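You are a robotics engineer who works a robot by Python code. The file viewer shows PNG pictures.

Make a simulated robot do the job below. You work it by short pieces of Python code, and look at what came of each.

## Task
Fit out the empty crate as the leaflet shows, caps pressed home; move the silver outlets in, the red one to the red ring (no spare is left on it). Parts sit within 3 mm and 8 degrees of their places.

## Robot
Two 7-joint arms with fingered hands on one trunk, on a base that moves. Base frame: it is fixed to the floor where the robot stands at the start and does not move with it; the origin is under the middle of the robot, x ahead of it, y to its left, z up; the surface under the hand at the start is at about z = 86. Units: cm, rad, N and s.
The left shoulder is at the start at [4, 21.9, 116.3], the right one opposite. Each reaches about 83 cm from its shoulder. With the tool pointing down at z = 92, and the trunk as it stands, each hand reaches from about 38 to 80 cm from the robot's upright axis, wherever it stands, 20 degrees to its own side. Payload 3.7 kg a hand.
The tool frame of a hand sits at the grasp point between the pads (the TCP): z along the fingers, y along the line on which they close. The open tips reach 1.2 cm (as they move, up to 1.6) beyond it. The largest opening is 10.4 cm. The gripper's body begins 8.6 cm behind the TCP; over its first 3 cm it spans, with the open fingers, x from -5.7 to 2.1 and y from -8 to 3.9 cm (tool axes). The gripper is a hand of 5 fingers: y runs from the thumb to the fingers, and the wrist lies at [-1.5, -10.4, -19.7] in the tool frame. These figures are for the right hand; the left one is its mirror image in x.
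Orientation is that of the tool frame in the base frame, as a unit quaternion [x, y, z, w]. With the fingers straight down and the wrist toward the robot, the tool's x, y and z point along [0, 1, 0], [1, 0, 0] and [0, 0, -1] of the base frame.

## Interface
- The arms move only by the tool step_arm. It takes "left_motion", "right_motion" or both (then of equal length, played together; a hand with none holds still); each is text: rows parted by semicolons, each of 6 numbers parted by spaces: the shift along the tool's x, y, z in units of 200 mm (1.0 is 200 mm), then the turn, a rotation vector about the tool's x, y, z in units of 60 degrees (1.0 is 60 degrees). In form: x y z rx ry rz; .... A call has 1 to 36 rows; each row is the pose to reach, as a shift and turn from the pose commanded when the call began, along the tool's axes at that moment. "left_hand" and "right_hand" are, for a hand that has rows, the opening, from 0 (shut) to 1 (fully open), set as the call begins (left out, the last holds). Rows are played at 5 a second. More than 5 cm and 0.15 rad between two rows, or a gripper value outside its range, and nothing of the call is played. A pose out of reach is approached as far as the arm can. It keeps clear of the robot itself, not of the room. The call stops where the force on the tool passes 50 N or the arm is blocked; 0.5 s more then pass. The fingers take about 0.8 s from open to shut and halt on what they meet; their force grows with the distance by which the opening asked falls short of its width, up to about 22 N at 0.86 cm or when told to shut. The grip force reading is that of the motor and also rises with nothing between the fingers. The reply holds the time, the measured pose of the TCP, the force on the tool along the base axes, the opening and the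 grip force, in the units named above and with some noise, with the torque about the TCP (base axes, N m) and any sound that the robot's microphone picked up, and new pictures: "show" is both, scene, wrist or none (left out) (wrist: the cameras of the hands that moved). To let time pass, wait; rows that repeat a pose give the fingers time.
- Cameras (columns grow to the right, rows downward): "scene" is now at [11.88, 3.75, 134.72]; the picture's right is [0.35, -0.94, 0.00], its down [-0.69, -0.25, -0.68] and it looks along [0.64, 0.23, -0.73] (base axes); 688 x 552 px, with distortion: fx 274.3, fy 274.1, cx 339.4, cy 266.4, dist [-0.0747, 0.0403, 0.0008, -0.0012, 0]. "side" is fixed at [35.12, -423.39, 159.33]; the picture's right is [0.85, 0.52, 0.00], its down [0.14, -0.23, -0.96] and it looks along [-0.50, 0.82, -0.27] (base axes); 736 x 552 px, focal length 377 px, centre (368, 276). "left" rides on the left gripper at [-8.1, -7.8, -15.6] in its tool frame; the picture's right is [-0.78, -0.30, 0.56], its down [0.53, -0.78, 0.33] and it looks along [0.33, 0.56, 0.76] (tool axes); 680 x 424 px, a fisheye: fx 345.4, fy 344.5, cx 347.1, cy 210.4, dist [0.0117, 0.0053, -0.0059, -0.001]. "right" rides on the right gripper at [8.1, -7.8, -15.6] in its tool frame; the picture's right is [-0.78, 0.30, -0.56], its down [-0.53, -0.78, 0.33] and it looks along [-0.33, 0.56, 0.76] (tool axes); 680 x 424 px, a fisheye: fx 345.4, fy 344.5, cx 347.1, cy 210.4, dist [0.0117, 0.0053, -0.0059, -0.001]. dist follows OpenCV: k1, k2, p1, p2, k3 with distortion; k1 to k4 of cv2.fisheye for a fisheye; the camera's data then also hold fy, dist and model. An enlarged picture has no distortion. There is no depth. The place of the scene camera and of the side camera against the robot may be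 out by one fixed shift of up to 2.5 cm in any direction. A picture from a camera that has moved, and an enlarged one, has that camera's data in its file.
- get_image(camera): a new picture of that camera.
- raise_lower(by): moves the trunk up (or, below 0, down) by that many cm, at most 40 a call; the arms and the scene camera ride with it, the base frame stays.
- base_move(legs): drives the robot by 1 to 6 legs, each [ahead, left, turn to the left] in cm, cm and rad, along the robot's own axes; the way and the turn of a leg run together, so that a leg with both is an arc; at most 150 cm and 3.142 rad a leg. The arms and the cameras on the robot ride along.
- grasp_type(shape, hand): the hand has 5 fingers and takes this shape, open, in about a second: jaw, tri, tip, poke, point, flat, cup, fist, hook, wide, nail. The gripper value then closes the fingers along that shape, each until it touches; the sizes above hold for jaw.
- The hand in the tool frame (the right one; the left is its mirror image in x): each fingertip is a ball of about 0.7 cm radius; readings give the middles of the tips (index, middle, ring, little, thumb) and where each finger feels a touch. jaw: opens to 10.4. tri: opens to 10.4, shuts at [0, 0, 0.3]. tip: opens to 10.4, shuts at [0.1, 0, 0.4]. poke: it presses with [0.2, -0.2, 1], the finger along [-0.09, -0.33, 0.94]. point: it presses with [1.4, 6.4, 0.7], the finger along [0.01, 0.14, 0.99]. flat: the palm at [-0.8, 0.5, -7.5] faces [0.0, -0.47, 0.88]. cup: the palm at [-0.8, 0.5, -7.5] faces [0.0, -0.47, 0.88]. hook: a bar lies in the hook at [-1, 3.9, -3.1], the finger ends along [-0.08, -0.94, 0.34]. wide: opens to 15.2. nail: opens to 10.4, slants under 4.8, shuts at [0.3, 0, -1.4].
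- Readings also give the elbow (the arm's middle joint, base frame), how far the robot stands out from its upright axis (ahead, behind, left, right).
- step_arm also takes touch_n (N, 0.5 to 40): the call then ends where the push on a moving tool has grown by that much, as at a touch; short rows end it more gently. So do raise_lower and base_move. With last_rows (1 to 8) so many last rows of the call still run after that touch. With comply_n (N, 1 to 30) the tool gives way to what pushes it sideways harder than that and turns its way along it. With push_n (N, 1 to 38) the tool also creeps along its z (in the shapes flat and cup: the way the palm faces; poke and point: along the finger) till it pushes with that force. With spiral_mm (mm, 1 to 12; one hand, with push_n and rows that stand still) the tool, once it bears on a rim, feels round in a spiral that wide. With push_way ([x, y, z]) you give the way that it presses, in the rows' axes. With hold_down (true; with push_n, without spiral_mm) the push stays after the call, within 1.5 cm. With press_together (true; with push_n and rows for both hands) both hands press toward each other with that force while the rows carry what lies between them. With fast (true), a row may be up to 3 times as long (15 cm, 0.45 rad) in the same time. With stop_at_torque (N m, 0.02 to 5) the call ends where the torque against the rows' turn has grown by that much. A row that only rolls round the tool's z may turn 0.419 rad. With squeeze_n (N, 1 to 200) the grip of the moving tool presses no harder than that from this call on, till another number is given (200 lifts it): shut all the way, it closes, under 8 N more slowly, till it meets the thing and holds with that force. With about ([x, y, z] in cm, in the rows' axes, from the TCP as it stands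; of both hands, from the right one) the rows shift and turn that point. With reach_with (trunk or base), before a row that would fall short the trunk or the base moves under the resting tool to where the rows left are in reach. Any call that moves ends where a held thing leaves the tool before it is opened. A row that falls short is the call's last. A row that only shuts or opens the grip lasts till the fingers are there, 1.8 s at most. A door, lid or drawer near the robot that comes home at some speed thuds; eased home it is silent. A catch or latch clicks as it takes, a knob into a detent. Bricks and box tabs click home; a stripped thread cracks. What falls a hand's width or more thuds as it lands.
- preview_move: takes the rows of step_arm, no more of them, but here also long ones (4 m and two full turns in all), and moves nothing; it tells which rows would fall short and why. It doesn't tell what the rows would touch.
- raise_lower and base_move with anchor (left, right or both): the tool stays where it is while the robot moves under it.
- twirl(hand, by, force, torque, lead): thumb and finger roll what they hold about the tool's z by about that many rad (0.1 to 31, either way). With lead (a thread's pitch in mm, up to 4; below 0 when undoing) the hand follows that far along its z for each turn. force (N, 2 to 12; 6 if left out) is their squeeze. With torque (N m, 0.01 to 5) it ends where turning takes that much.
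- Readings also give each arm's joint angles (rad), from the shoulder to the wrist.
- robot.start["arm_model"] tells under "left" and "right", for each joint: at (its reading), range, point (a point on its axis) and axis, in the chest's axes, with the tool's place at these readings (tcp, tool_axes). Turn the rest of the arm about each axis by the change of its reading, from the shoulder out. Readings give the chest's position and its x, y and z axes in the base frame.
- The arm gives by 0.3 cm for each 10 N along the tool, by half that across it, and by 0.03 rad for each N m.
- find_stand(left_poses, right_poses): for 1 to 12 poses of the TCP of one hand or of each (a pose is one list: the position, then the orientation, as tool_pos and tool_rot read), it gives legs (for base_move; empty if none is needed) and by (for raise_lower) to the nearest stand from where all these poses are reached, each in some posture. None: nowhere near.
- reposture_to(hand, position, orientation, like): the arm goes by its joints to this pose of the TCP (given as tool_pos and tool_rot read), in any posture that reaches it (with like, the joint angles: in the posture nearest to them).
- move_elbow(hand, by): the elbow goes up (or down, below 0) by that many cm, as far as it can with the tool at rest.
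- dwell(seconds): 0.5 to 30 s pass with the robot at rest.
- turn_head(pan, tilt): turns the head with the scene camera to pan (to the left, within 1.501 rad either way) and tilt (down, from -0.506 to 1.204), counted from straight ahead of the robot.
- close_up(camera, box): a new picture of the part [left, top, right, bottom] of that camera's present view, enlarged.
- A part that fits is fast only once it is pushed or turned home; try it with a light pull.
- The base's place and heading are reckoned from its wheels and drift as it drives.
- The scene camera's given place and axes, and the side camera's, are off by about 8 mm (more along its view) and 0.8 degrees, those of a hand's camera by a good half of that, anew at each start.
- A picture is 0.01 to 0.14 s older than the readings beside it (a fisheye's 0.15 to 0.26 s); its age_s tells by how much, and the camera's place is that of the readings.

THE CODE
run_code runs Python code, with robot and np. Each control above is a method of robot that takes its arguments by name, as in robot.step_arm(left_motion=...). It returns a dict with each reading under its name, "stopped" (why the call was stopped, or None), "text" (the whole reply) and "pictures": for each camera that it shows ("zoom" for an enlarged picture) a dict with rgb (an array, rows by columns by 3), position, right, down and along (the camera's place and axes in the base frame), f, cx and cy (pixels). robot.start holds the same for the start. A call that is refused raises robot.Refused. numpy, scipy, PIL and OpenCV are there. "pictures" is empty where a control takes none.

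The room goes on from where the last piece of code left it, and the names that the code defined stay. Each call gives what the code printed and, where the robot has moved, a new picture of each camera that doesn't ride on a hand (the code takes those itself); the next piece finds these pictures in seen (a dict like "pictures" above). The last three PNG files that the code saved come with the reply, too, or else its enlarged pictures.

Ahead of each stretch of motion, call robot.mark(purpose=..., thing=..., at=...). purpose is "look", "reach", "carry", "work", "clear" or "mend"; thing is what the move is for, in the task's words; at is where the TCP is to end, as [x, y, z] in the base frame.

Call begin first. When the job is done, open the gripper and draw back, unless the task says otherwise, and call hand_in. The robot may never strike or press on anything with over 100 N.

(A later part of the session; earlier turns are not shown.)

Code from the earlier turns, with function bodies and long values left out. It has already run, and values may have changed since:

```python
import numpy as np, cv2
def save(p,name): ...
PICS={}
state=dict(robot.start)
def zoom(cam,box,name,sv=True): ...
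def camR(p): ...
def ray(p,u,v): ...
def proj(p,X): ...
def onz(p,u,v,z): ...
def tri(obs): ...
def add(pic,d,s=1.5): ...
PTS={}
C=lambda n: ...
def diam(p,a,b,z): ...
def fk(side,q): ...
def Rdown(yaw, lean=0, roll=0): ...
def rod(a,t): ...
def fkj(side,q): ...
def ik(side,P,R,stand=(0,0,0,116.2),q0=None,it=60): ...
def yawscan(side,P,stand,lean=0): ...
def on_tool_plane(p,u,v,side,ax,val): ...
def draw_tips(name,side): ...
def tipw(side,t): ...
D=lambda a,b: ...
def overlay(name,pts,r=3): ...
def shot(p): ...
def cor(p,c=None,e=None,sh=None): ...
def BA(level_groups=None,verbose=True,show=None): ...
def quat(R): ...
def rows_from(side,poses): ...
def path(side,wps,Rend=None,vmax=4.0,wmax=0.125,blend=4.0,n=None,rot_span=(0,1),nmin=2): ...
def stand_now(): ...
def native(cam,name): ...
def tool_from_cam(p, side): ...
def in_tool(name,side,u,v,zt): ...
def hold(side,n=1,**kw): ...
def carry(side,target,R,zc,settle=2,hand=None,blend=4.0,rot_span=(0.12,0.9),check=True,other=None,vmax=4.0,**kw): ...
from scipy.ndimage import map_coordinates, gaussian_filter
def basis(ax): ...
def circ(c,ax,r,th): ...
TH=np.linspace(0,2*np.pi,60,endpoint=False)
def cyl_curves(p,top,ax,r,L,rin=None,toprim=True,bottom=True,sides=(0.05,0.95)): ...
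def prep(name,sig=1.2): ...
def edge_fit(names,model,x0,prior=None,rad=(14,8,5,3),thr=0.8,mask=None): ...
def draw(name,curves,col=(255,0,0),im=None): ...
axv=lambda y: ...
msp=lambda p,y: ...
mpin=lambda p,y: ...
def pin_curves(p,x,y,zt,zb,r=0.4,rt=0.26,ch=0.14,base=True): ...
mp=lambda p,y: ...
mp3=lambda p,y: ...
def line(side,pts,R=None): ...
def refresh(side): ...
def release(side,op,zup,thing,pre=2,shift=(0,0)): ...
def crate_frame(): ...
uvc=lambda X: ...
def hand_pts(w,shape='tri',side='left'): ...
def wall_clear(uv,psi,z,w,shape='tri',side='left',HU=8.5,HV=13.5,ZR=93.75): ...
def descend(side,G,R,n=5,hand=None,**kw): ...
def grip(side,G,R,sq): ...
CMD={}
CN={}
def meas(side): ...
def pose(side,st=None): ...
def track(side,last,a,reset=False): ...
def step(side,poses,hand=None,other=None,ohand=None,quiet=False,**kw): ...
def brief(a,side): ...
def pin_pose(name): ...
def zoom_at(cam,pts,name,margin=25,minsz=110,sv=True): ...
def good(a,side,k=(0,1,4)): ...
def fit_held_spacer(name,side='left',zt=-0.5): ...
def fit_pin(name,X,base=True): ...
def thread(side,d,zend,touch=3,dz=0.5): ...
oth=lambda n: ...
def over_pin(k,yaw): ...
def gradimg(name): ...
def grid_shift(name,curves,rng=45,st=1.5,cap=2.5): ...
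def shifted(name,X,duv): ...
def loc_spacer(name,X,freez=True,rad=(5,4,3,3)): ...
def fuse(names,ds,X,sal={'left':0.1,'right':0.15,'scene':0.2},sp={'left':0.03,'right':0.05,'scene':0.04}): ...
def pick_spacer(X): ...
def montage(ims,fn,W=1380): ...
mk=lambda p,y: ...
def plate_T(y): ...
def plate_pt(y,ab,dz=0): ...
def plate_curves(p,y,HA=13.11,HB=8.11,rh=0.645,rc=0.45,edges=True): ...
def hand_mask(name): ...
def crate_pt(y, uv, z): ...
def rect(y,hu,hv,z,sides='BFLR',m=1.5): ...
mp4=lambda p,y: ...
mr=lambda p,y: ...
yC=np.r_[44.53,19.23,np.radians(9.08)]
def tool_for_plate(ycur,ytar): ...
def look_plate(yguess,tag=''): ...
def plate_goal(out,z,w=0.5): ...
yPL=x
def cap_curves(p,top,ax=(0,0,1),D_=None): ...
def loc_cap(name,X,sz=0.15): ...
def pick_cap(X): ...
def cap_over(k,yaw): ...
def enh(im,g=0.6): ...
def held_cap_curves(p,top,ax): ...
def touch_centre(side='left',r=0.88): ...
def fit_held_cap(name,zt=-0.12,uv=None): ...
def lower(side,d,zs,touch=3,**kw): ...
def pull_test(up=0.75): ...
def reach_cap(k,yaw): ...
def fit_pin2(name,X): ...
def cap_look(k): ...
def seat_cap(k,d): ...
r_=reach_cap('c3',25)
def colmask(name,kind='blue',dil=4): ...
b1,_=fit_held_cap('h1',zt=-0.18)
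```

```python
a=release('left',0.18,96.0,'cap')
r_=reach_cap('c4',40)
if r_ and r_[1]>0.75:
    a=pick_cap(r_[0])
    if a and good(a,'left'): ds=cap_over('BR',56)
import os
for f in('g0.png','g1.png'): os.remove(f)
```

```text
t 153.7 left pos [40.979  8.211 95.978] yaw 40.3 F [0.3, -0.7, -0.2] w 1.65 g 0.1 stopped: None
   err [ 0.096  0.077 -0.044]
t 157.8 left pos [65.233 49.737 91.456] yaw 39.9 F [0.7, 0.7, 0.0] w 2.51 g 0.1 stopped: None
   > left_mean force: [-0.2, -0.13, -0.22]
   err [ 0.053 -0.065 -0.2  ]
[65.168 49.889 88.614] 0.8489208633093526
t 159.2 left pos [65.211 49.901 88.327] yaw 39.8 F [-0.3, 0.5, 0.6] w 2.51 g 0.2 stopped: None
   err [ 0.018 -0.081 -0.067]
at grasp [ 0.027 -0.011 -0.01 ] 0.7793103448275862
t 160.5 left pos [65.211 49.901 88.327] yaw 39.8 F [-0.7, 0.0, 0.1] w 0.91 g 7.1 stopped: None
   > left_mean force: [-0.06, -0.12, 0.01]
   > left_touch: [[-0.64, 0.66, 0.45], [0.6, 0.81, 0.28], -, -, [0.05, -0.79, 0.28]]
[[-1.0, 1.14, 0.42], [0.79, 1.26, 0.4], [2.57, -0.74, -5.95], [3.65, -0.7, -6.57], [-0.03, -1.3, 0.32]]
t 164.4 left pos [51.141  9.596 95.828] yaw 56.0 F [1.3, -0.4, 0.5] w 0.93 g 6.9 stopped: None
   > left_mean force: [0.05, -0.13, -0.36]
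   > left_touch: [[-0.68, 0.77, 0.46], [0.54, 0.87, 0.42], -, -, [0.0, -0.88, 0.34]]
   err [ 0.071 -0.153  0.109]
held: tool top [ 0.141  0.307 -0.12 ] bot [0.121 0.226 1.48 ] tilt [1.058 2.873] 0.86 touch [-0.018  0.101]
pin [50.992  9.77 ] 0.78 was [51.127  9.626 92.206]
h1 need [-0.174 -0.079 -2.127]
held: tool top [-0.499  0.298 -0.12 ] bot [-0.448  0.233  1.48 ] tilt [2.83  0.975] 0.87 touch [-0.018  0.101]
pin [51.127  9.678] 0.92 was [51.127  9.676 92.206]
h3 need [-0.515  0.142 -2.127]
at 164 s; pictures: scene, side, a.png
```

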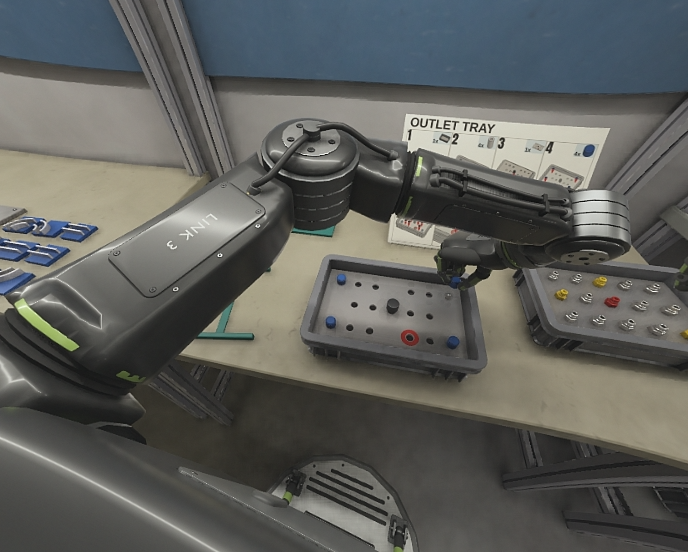

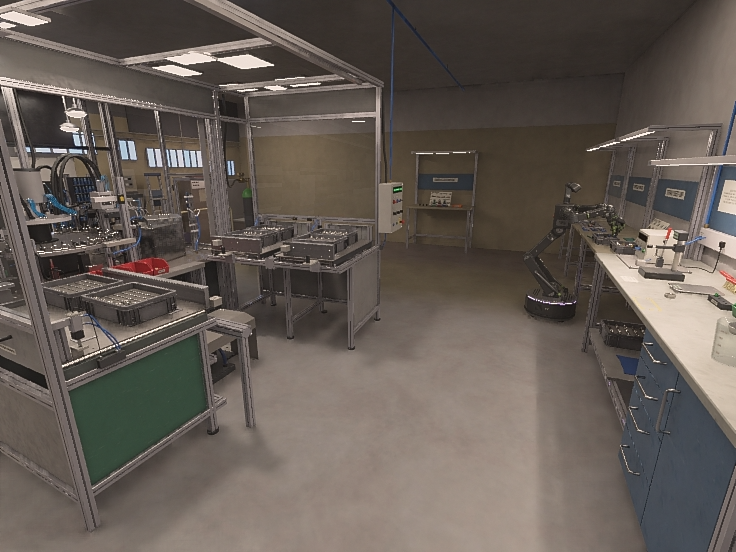

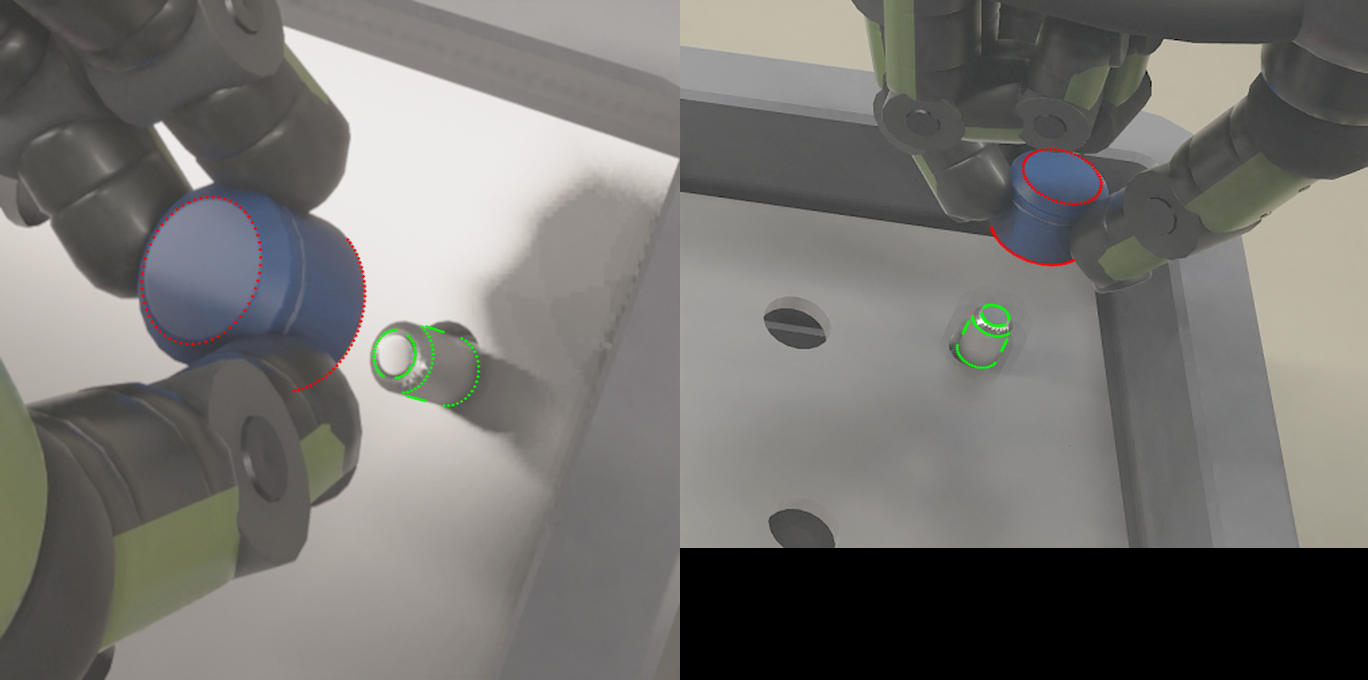

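```python
d=fuse(['h1','h3'],ds,PTS['BR'],sal={'left':0.3,'scene':0.4}); print(d)
print(seat_cap('BR',np.array([-0.21,0.07,0])))
```

```text
[-0.214  0.066  0.   ]
t 166.7 left pos [50.943  9.652 92.503] yaw 56.0 F [-1.3, -0.6, 0.3] w 0.94 g 12.6 stopped: None
   > left_touch: [[-0.72, 0.73, 0.3], [0.55, 0.85, 0.38], -, -, [-0.05, -0.78, 0.26]]
   err [ 0.074 -0.084  0.016]
t 168.6 left pos [50.987  9.567 92.   ] yaw 55.8 F [-2.7, -4.4, 14.9] w 0.52 g 0.1 stopped: None
   > left_mean force: [-2.64, -1.7, 10.76]
   err [ 0.044 -0.085 -0.502]
False
at 169 s; pictures: scene, side
```

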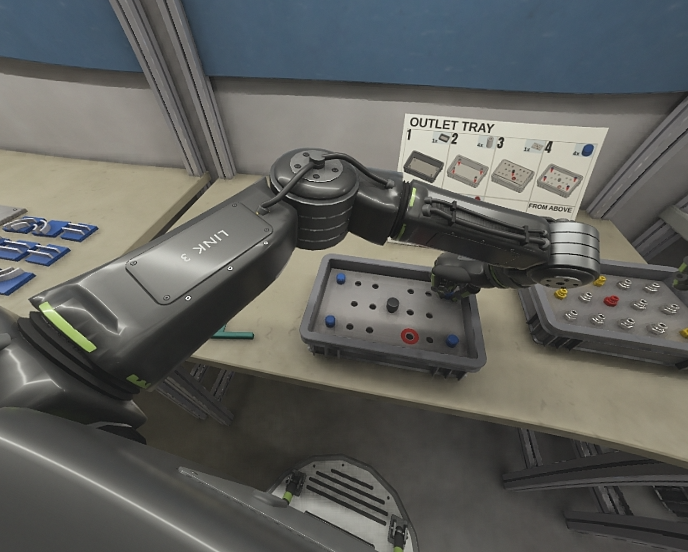

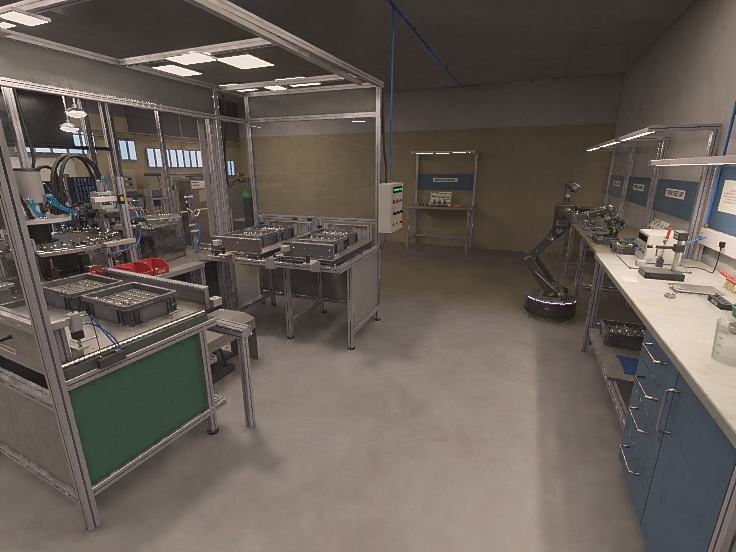

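```python
print(state['text'][:700])
pts=[PTS['BR'],PTS['BR']-[0,0,1.2]]
zoom_at('left',pts,'h1',margin=60,sv=False); zoom_at('scene',pts,'h3',margin=20,minsz=70,sv=False); montage([enh(PICS['h1']['rgb']),enh(PICS['h3']['rgb'])],'b.png')
save(native('left','n'),'a.png')
```

```text
time: 168.6
left_tool_pos: [50.97, 9.44, 91.97]
left_tool_rot: [0.294, 0.956, -0.004, 0.004]
left_contact_force: [-2.7, -4.4, 14.9]
left_mean force: [-2.64, -1.7, 10.76]
left_ft_torque: [-0.05, -0.03, 0.02]
left_grip_width: 0.52
left_grasp_force: 0.1
left_shape: tri
left_fingertips: [[-0.89, 0.62, 0.33], [1.12, 0.79, 0.34], [2.49, -0.51, -6.29], [3.82, -0.76, -6.81], [-0.06, -0.88, 0.21]]
left_joint angles: [1.602, -0.234, -1.751, 1.208, 1.225, -1.874, 2.377]
left_elbow: [37.86, 30.71, 116.24]
right_tool_pos: [51.84, -20.08, 103.93]
right_tool_rot: [0.501, 0.865, 0.003, 0.0]
right_contact_force: [0.4, 0.1, 0.2]
right_mean force: [0.0, 0.02, -0.06]
right_ft_torque: [0.01, -0.02, 0.02]
right_g
at 169 s; pictures: b.png, a.png
```

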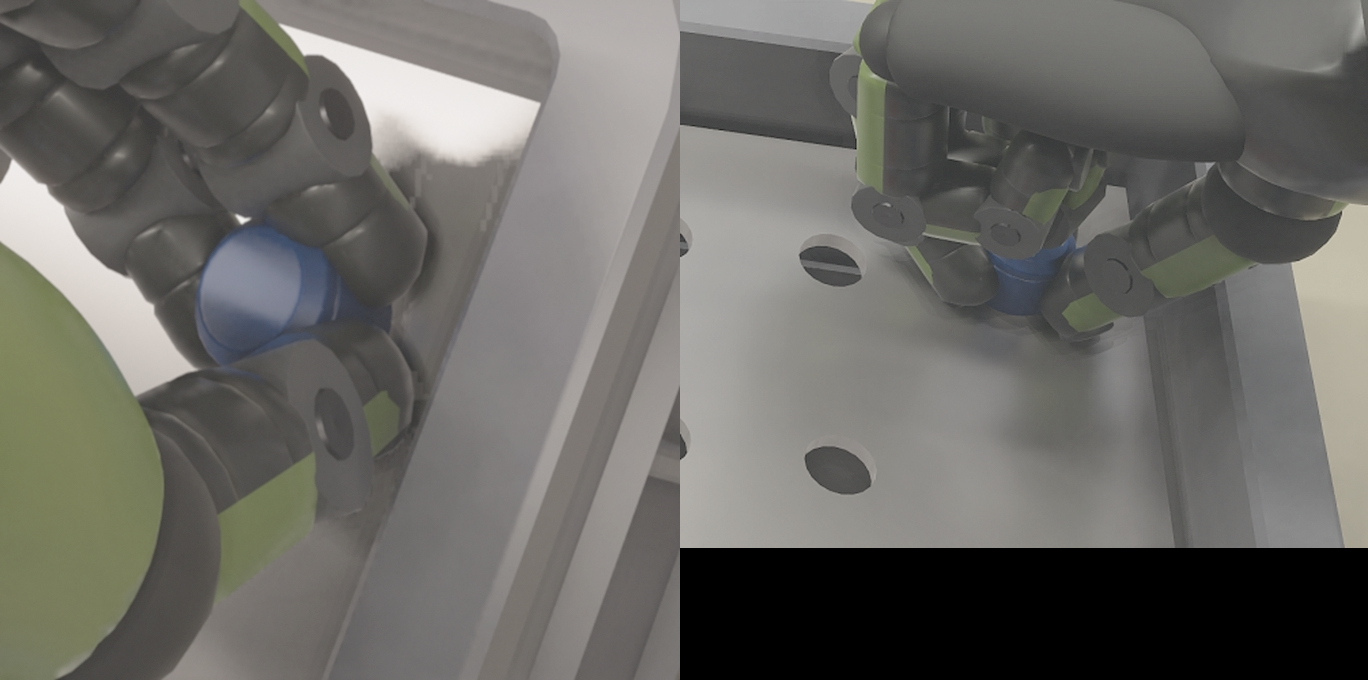

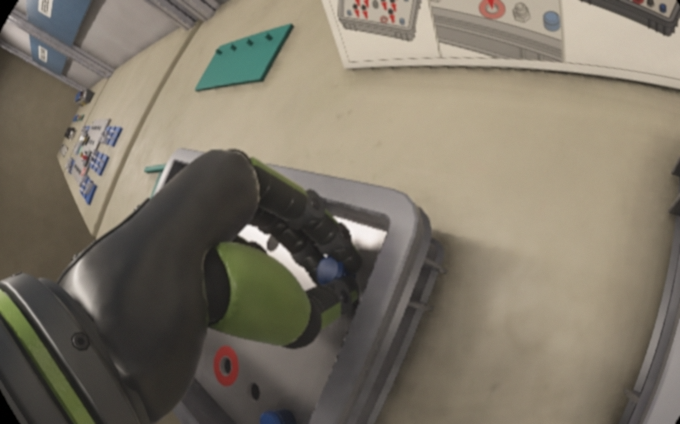

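```python
robot.mark(purpose='mend',thing='cap',at=[50.95,9.65,92.7])
P,Rm=pose('left')
a=step('left',[(P+[0,0,z],Rm) for z in (0.6,0.8,0.8,1.1,1.35,1.35,1.35)],hand=0.17); print(a['left_tool_pos'],a['left_fingertips'])
zoom_at('left',pts,'h1',margin=45,sv=False); zoom_at('scene',pts,'h3',margin=20,minsz=70,sv=False)
P,Rm=pose('left')
X2,q_,cv_=loc_cap('h1',P+Rm@[0,0.05,-0.2],0.2); print(X2,Rm.T@(X2-P),q_)
montage([draw('h1',cv_,im=enh(PICS['h1']['rgb'])),enh(PICS['h3']['rgb'])],'b.png')
```

```text
t 170.6 left pos [51.06   9.605 92.71 ] yaw 56.0 F [0.0, -0.3, 0.7] w 1.87 g 2.3 stopped: None
   > left_mean force: [-0.68, -1.57, -0.41]
   > left_touch: [-, -, -, -, [0.0, -0.72, 0.31]]
   err [ 0.073  0.038 -0.641]
[51.06, 9.74, 92.76] [[-0.76, 1.6, 0.27], [0.87, 1.75, 0.36], [2.44, -0.56, -6.22], [3.61, -0.75, -6.73], [0.0, -1.4, 0.27]]
[51.166  9.926 92.969] [ 0.091  0.325 -0.26 ] 0.6347826086956522
at 171 s; pictures: scene, side, b.png
```

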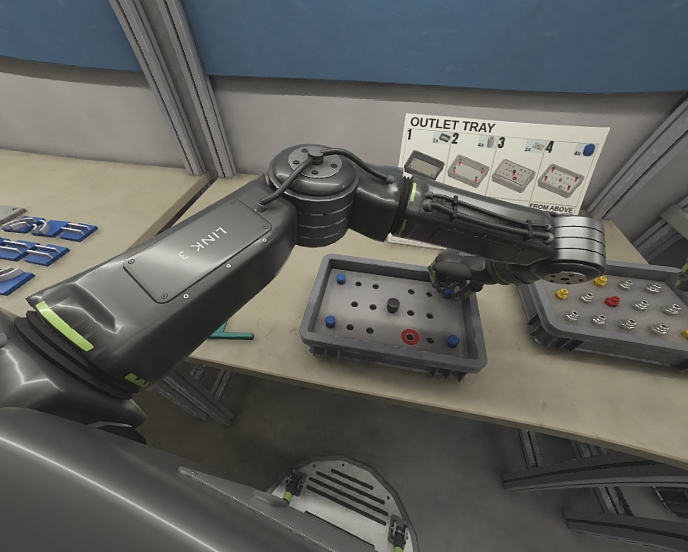

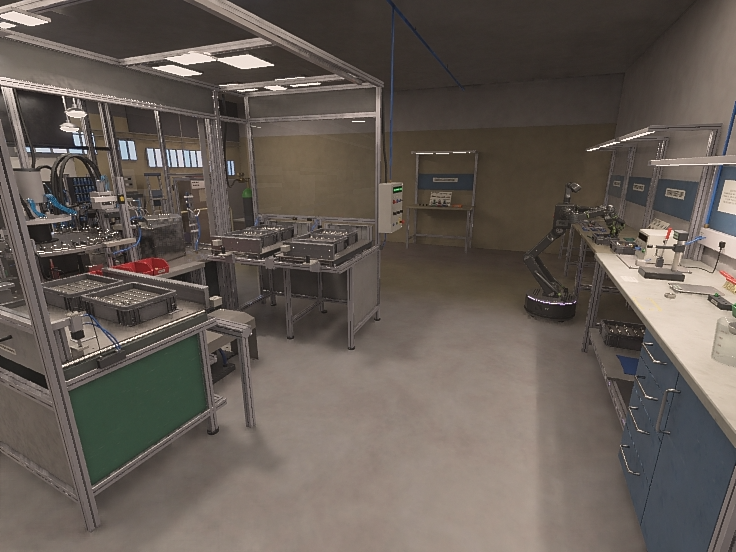

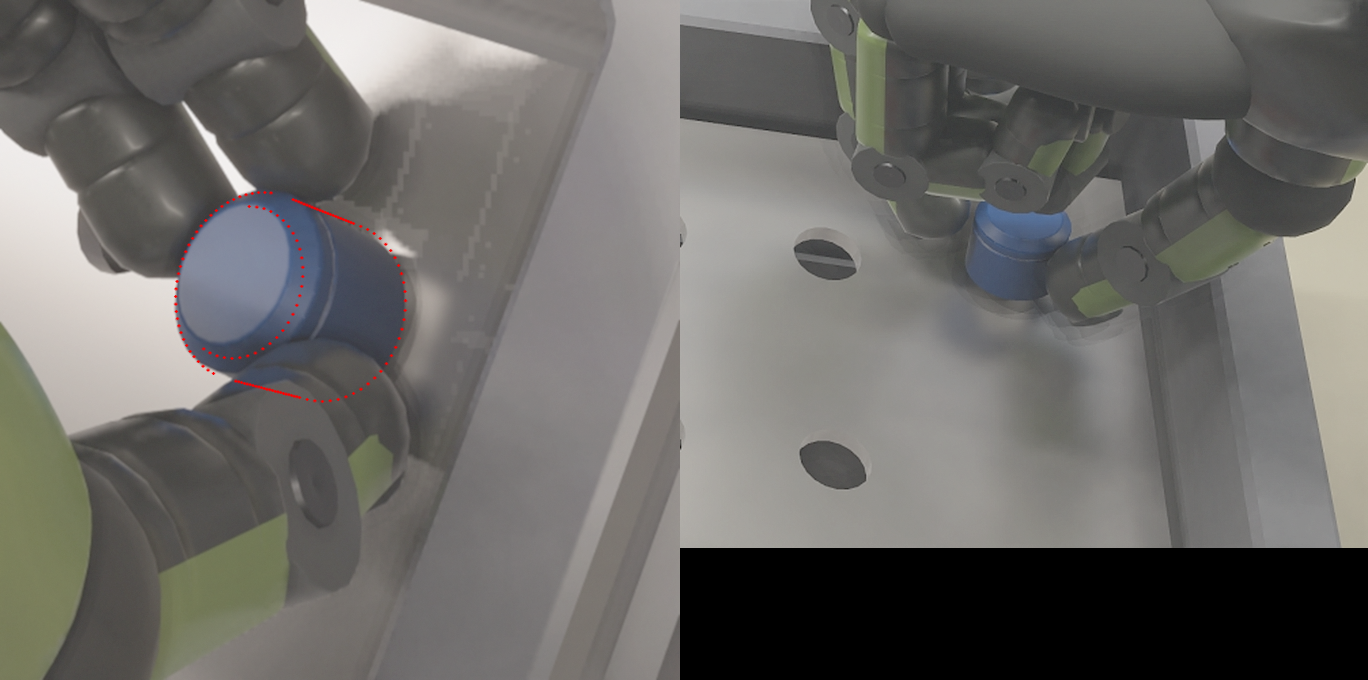

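```python
P,Rm=pose('left')
a=hold('left',2,hand=0.24); print(a['left_tool_pos'],a['left_fingertips'])
zoom_at('left',pts,'h1',margin=45,sv=False); zoom_at('scene',pts,'h3',margin=20,minsz=70,sv=False)
X2,q_,cv_=loc_cap('h1',P+Rm@[0,0.05,-0.1],0.2); print(X2,Rm.T@(X2-P),q_)
montage([draw('h1',cv_,im=enh(PICS['h1']['rgb'])),enh(PICS['h3']['rgb'])],'b.png')
```

```text
t 171.4 left pos [51.06   9.605 92.71 ] yaw 56.0 F [0.1, -1.3, 1.0] w 2.52 g 0.1 stopped: None
   > left_mean force: [-0.01, -0.59, 0.06]
   > left_touch: [[-1.59, 3.36, -0.71], -, -, -, -]
[51.04, 9.75, 92.75] [[-0.85, 1.86, 0.42], [0.9, 1.86, 0.45], [2.47, -0.75, -5.46], [3.57, -0.83, -6.14], [0.01, -2.08, 0.33]]
[51.089  9.755 92.697] [0.06  0.14  0.013] 0.7535211267605634
at 171 s; pictures: scene, side, b.png
```

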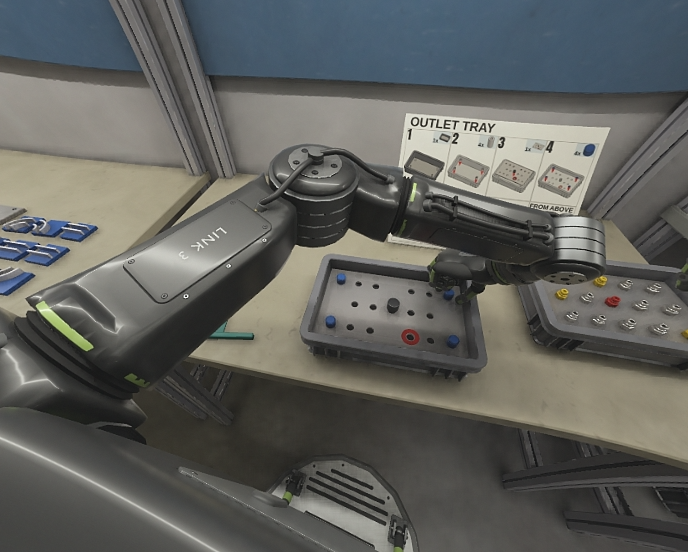

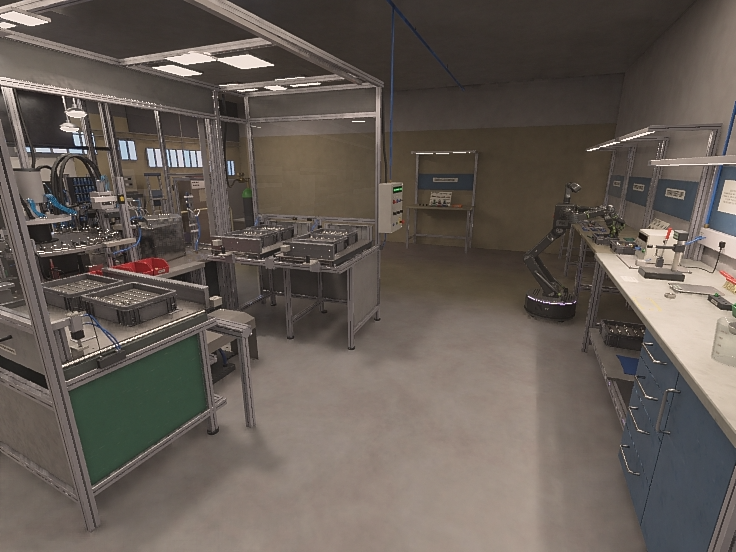

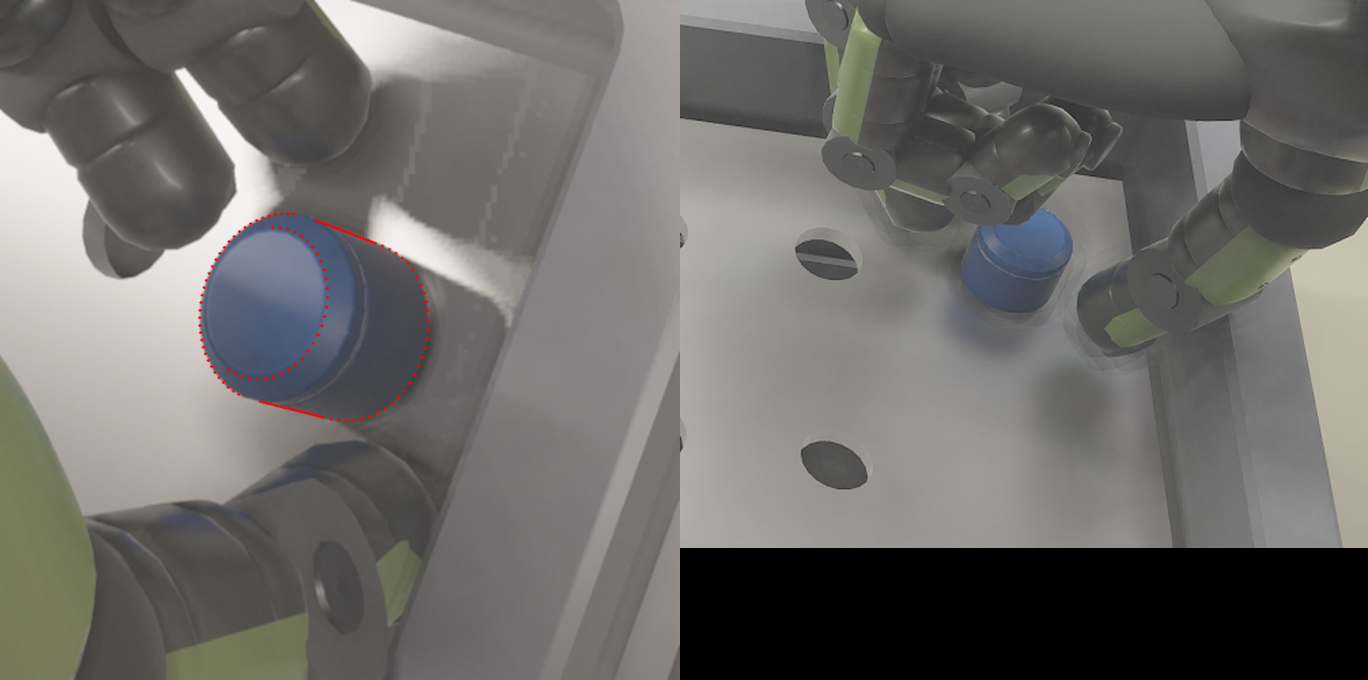

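```python
P,Rm=pose('left')
step('left',[(P+Rm@[0.05,0.05,0.06],Rm)],hand=0.19)
a=hold('left',1,hand=0,squeeze_n=7); print(a['left_fingertips'])
robot.mark(purpose='work',thing='cap',at=[51.05,9.65,92.3])
P,Rm=pose('left')
if good(a,'left'):
    a=step('left',[(P,Rm)]*9,push_n=14,squeeze_n=22); snap='snap' in a['text']; fz=a['left_contact_force'][2]
    if snap:
        P,Rm=pose('left'); up=0.45+0.055*fz
        a=step('left',[(P+[0,0,z*up],Rm) for z in (0.35,0.7,1,1,1,1)],hand=0,squeeze_n=2.5)
        CMD['left']=(meas('left')[0]+[0,0,0.12],CMD['left'][1]); CN['left']=1
zoom_at('left',pts,'h1',margin=45,sv=False); zoom_at('scene',pts,'h3',margin=20,minsz=70,sv=False); montage([enh(PICS['h1']['rgb']),enh(PICS['h3']['rgb'])],'b.png')
```

```text
t 172.3 left pos [51.052  9.645 92.674] yaw 56.0 F [0.3, -1.5, -0.1] w 2.07 g 6.7 stopped: None
   > left_touch: [[-0.57, 0.77, 0.27], -, -, -, [-0.12, -0.61, 0.33]]
   err [ 0.012 -0.06   0.049]
t 173.0 left pos [51.052  9.645 92.674] yaw 56.0 F [-1.2, -0.9, 1.4] w 1.54 g 7.0 stopped: None
   > left_mean force: [-0.17, -1.25, 0.79]
   > left_touch: [[-0.6, 0.83, 0.36], [0.55, 0.85, 0.38], -, -, [0.01, -0.73, 0.47]]
[[-0.87, 1.34, 0.47], [0.9, 1.42, 0.31], [2.34, -0.58, -6.39], [3.6, -0.67, -6.9], [0.08, -1.2, 0.17]]
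t 175.2 left pos [50.976  9.659 92.394] yaw 56.0 F [-2.2, -2.6, 14.5] w 1.25 g 22.4 stopped: None
   > left_mean force: [-1.52, -2.52, 11.41]
   > left_touch: [[-0.63, 0.83, 0.28], [0.53, 0.78, 0.52], -, -, [-0.15, -0.71, 0.19]]
   > heard: snap
   err [-0.076  0.015 -0.28 ]
t 176.9 left pos [51.089  9.689 93.059] yaw 55.9 F [-0.1, -0.6, 0.8] w 1.12 g 2.5 stopped: None
   > left_mean force: [0.29, -1.05, 0.43]
   > left_touch: [[-0.6, 0.69, 0.63], [0.57, 0.74, 0.77], -, -, [-0.09, -0.85, 0.68]]
   err [ 0.113  0.029 -0.583]
at 177 s; pictures: scene, side, b.png
```

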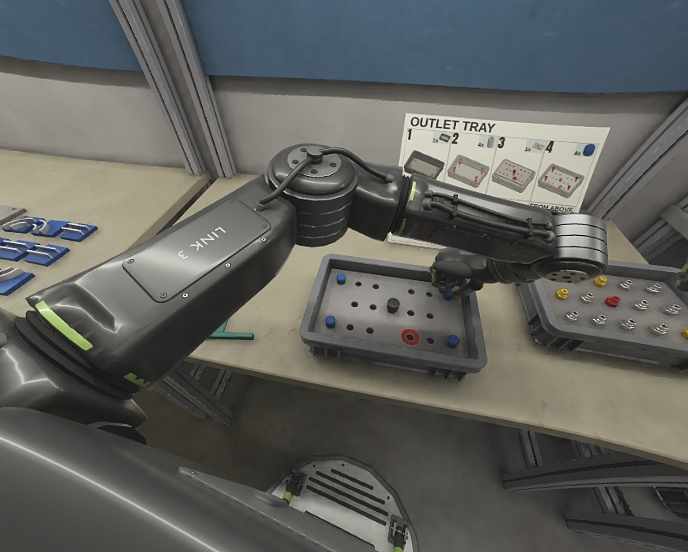

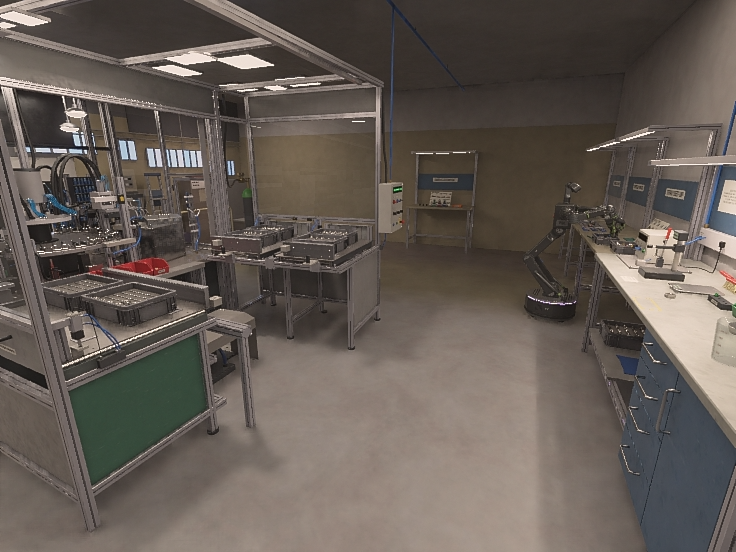

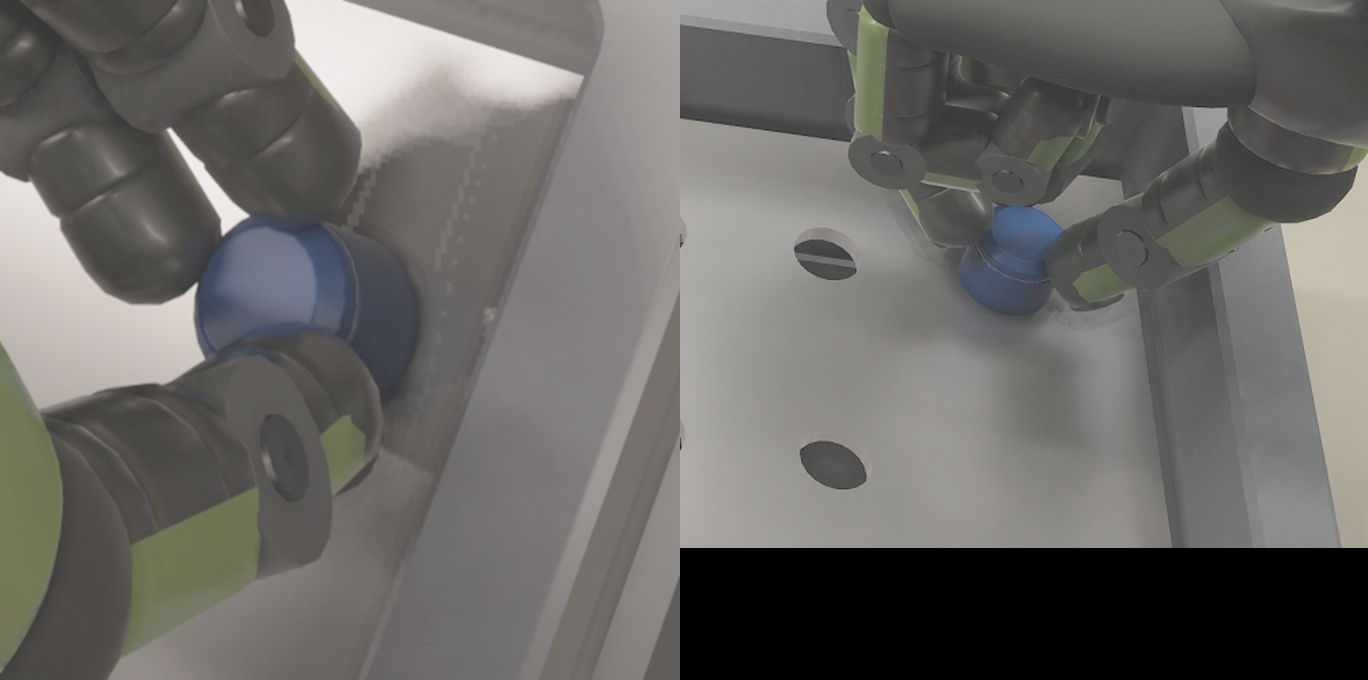

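```python
P,Rm=pose('left'); park=np.array([42,52,103.])
robot.mark(purpose='clear',thing='cap',at=[42,52,103])
ps=[(P,Rm)]+path('left',[[P[0],P[1],101],park],Rdown(-40),blend=5,rot_span=(0.15,1))
t=robot.preview_move(left_motion=rows_from('left',ps))['text']; print(t[:60],len(ps))
if t.startswith('every'): a=step('left',ps+[ps[-1]],hand=0.21)
zoom_at('scene',list(crate_pt(yC,[(10.5,15.5),(10.5,-15.5),(-10.5,15.5),(-10.5,-15.5)],94)),'cr',margin=3,sv=False); save(PICS['cr'],'a.png')
x,q_=edge_fit(['cr'],lambda p,y: plate_curves(p,y,edges=False)[:12],yPL,rad=(5,3,2)); print(x[:3],np.degrees(x[3:]),q_); yPL=x
for k in('BL','BR','FL','FR'): print(k,loc_cap('cr',np.r_[PTS[k][:2],92.6],0.001)[:2],PTS[k])
ON=['o%d%d'%(i,j) for i in range(3) for j in range(5)]
zoom_at('right',[PTS[k] for k in ON],'r2_src',margin=25,sv=False); save(PICS['r2_src'],'b.png')
zoom('scene',[515,218,572,258],'c')
```

```text
every row is in reach
left fingertips at the last pose, as n 21
t 182.7 left pos [ 41.943  51.995 102.851] yaw -39.9 F [0.4, -0.1, -0.1] w 2.2 g 0.1 stopped: None
   err [-0.114 -0.011 -0.297]
[44.637 19.319 90.997] [99.154 -0.11  -0.114] 1.0
BL (array([47.835, 30.496, 92.6  ]), 0.8936170212765957) [47.825 30.355 92.197]
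BR (array([51.217,  9.754, 92.6  ]), 0.9285714285714286) [51.127  9.626 92.206]
FL (array([37.969, 28.914, 92.6  ]), 0.9513888888888888) [37.943 28.809 92.223]
FR (array([41.343,  8.149, 92.6  ]), 0.9724137931034482) [41.25   8.067 92.219]
at 183 s; pictures: scene, side, a.png, b.png, c.png
```

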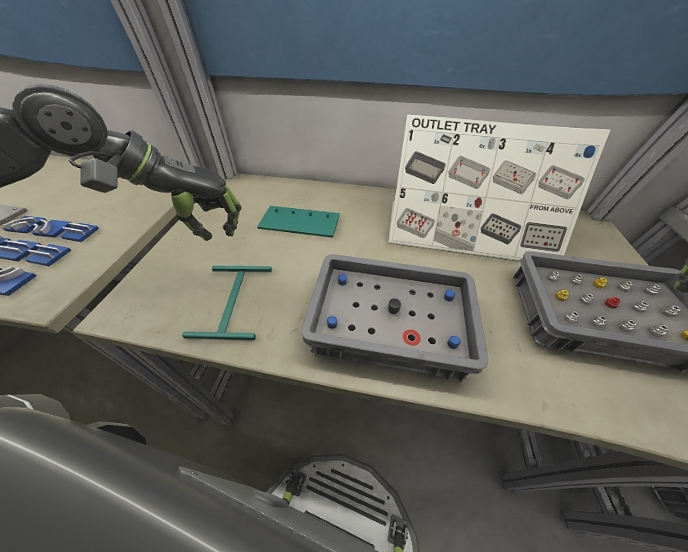

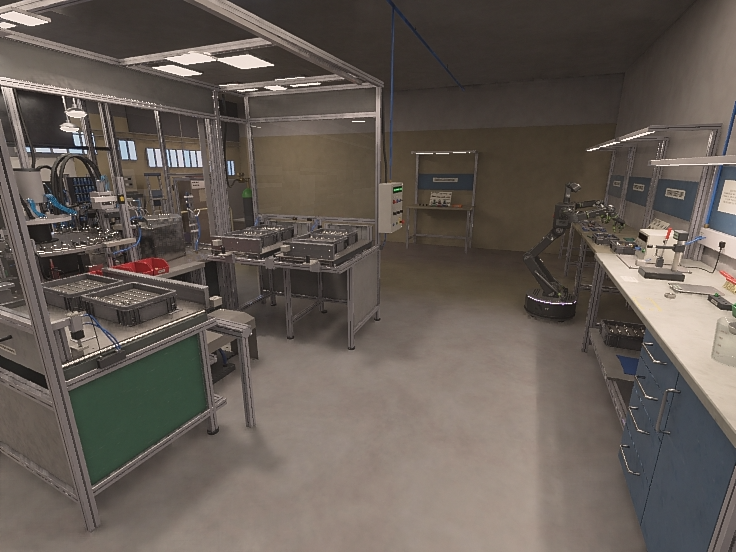

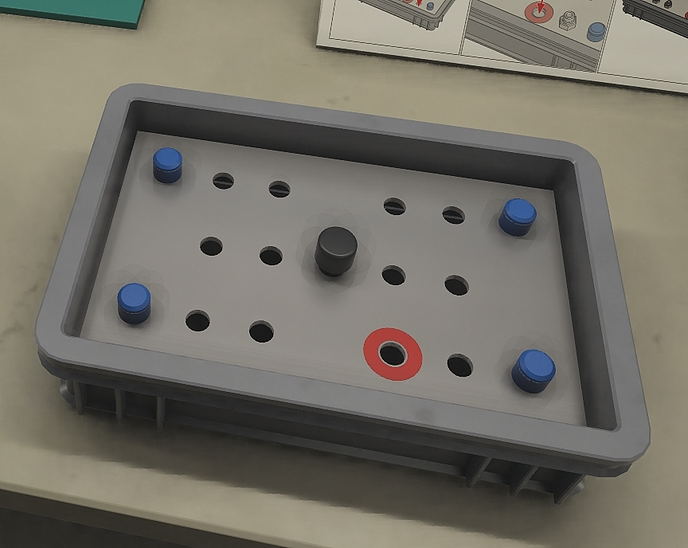

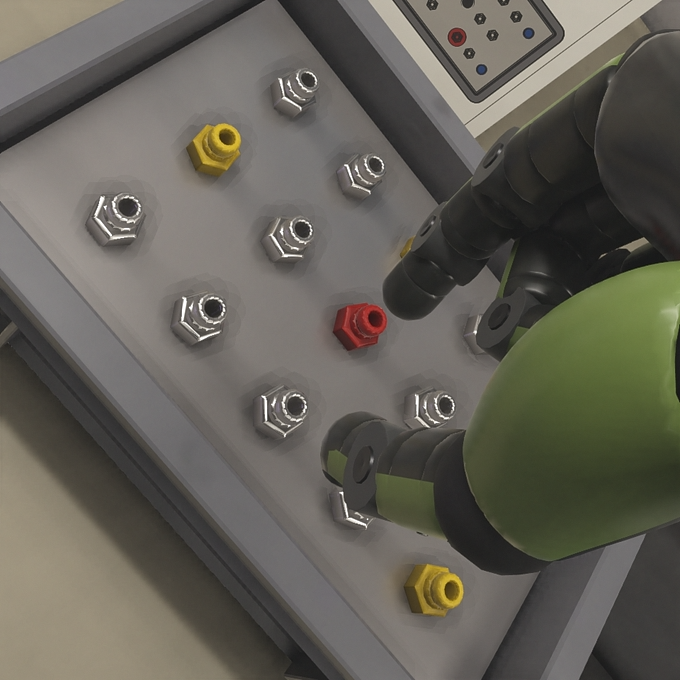

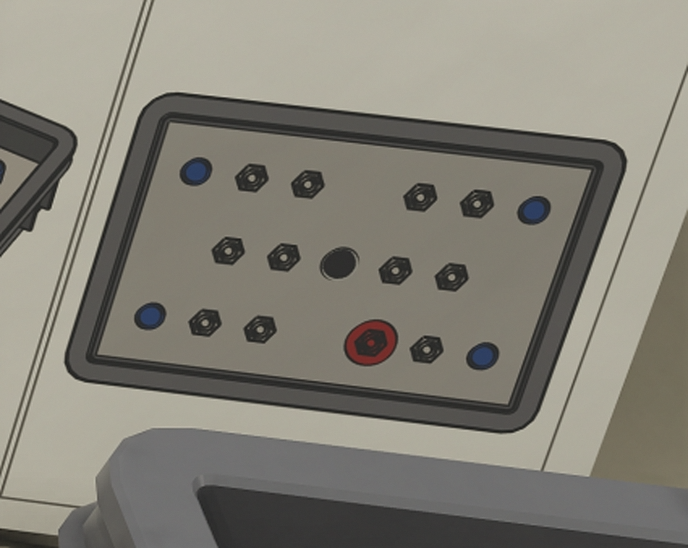

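```python
zoom_at('right',[PTS['o10'],PTS['o20']],'ra',margin=20,minsz=90,sv=False); zoom_at('right',[PTS['o12'],PTS['o22']],'rb',margin=20,minsz=90,sv=False)
montage([enh(PICS['ra']['rgb'],0.8),enh(PICS['rb']['rgb'],0.8)],'a.png')
zoom_at('scene',[PTS['o10'],PTS['o20'],PTS['o12']],'sa',margin=12,minsz=60,sv=False); zoom_at('left',[PTS['o10'],PTS['o20'],PTS['o12']],'la',margin=12,minsz=60,sv=False)
zoom('scene',[415,186,480,236],'lf',False)
montage([enh(PICS['sa']['rgb'],0.8),PICS['lf']['rgb']],'b.png')
print(pose('right'))
```

```text
(array([ 51.91 , -19.976, 104.05 ]), array([[-0.5  ,  0.866,  0.001],
       [ 0.866,  0.5  ,  0.002],
       [ 0.001,  0.002, -1.   ]]))
at 183 s; pictures: a.png, b.png
```

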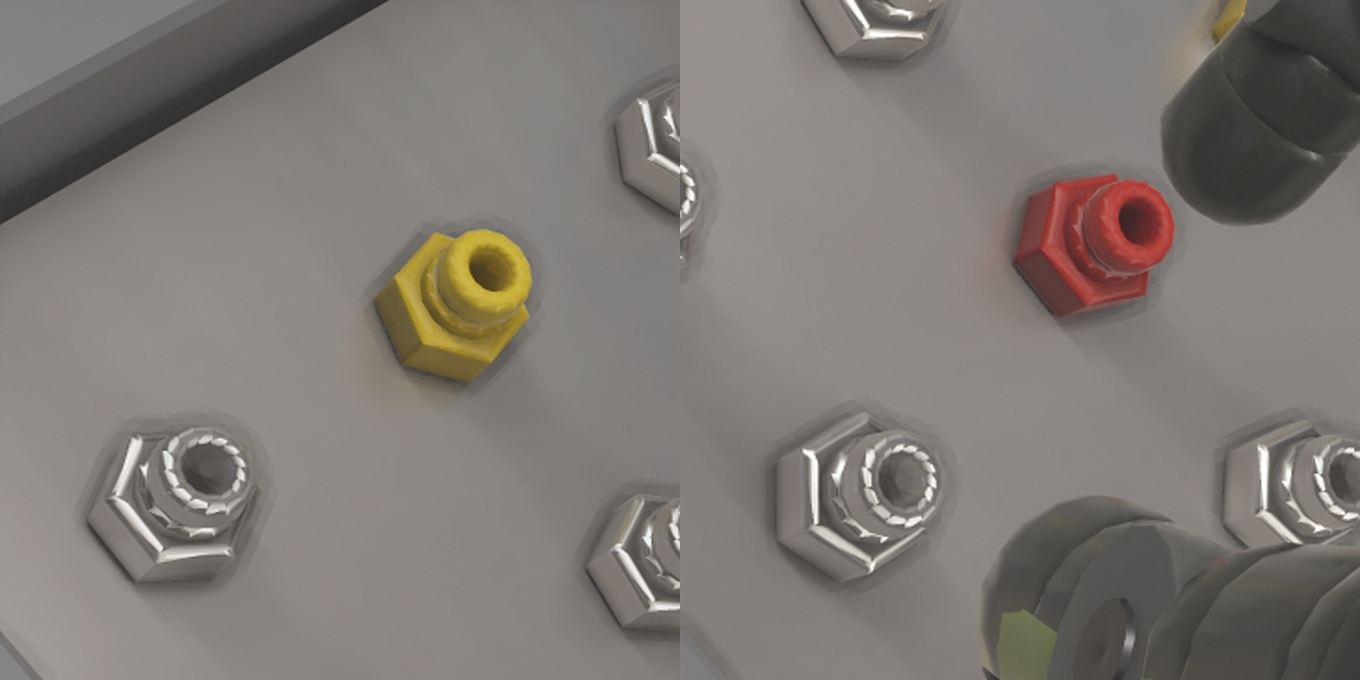

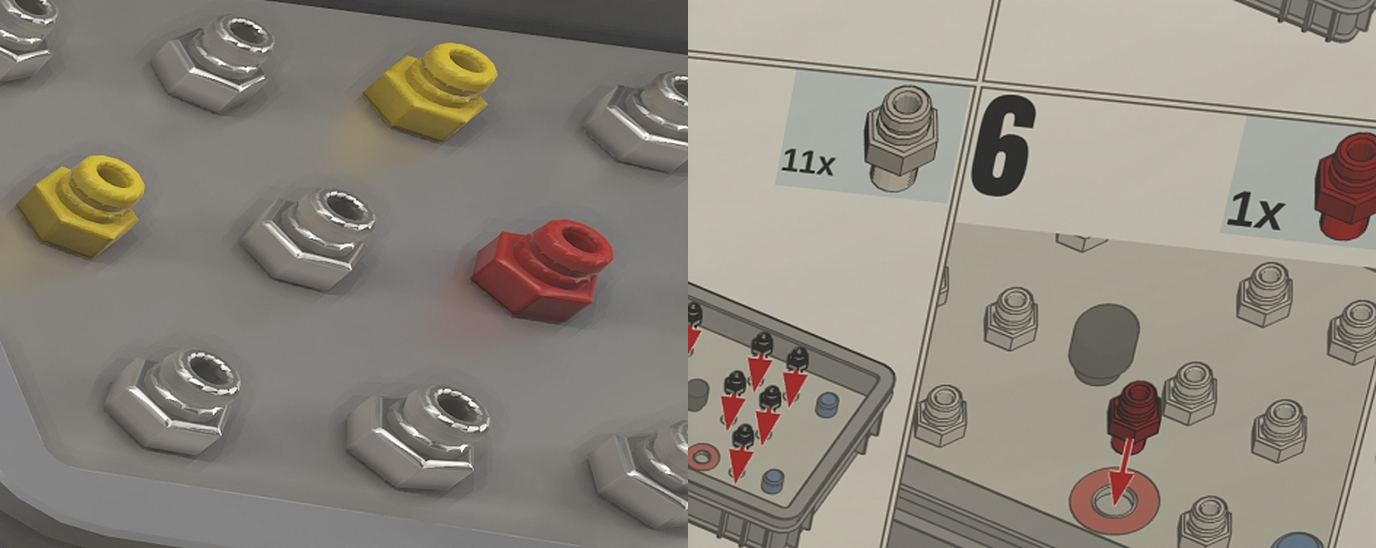

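```python
OD=[1.1,0.8,2.0,0.65,0.35]  # hex circumradius, hex height, total height, head radius, bore radius
def out_curves(p,top,yaw,ax=(0,0,1),D_=None,stem=False):
    Rh,hh,Ht,rt,rb=OD if D_ is None else D_; ax=np.array(ax,float); ax/=np.linalg.norm(ax); top=np.array(top,float)
    e1=np.array([1.,0,0]); e1-=ax*(e1@ax); e1/=np.linalg.norm(e1); e2=np.cross(ax,e1)
    f=lambda r,h,th: top-ax*h+r*(np.outer(np.cos(th),e1)+np.outer(np.sin(th),e2))
    d=p['position']-top; t0=np.arctan2(d@e2,d@e1)
    out=[f(rb,0.02,TH[::2]),f(rt,0.13,t0+np.pi+np.linspace(-1.4,1.4,24))]
    return out,f,t0
def out_model(p,top,yaw,faces,ax=(0,0,1),D_=None):
    Rh,hh,Ht,rt,rb=OD if D_ is None else D_
    out,f,t0=out_curves(p,top,yaw,ax,D_); s_=np.linspace(0.12,0.88,12)[:,None]
    for k in faces[0]:
        a,b=f(Rh,Ht-0.03,yaw+np.array([k,k+1])*np.pi/3); out.append(a+(b-a)*s_)
    for k in faces[1]:
        a,b=f(Rh,Ht-hh+0.03,yaw+np.array([k,k+1])*np.pi/3); out.append(a+(b-a)*s_)
    return out
def vis_faces(p,top,yaw):
    d=p['position']-top; t0=np.arctan2(d[1],d[0]); c=[np.cos(yaw+(k+.5)*np.pi/3-t0) for k in range(6)]
    return [k for k in range(6) if c[k]>0.15],[k for k in range(6) if c[k]>-0.55]
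for nm,uv in[('ra',[(490,270),(396,276),(422,343),(492,364),(375,302),(402,364),(468,383)]),('rb',[(1140-680,220),(1054-680,184),(1043-680,250),(1088-680,305),(1030-680,197),(1014-680,262),(1060-680,317)])]:
    p=C(nm); top=onz(p,*uv[0],93.07); v=onz(p,*uv[2],91.87)-top; yaw=np.arctan2(v[1],v[0]); F=vis_faces(p,top,yaw)
    x,q_=edge_fit([nm],lambda p,y: out_model(p,[y[0],y[1],93.07],y[2],F,D_=y[3:]),np.r_[top[:2],yaw,OD],rad=(7,4,3,3)); print(nm,x,np.degrees(x[2])%60,q_)
    PICS[nm]['dr']=draw(nm,out_model(p,[x[0],x[1],93.07],x[2],F,D_=x[3:]),(0,255,255))
montage([cv2.resize(PICS['ra']['dr'][200:400,350:560],None,fx=3,fy=3),cv2.resize(PICS['rb']['dr'][145:345,310:520],None,fx=3,fy=3)],'a.png')
print(PTS['o10'],PTS['o12'])
```

```text
ra [ 58.56  -11.747  -2.795   1.159   0.492   1.835   0.598   0.331] 19.873805044084435 0.9596774193548387
rb [ 60.024 -20.502   2.734   1.075   0.529   1.985   0.588   0.337] 36.63281390118851 0.8759124087591241
[ 58.733 -11.478  93.044] [ 60.184 -20.313  93.049]
at 183 s; pictures: a.png
```

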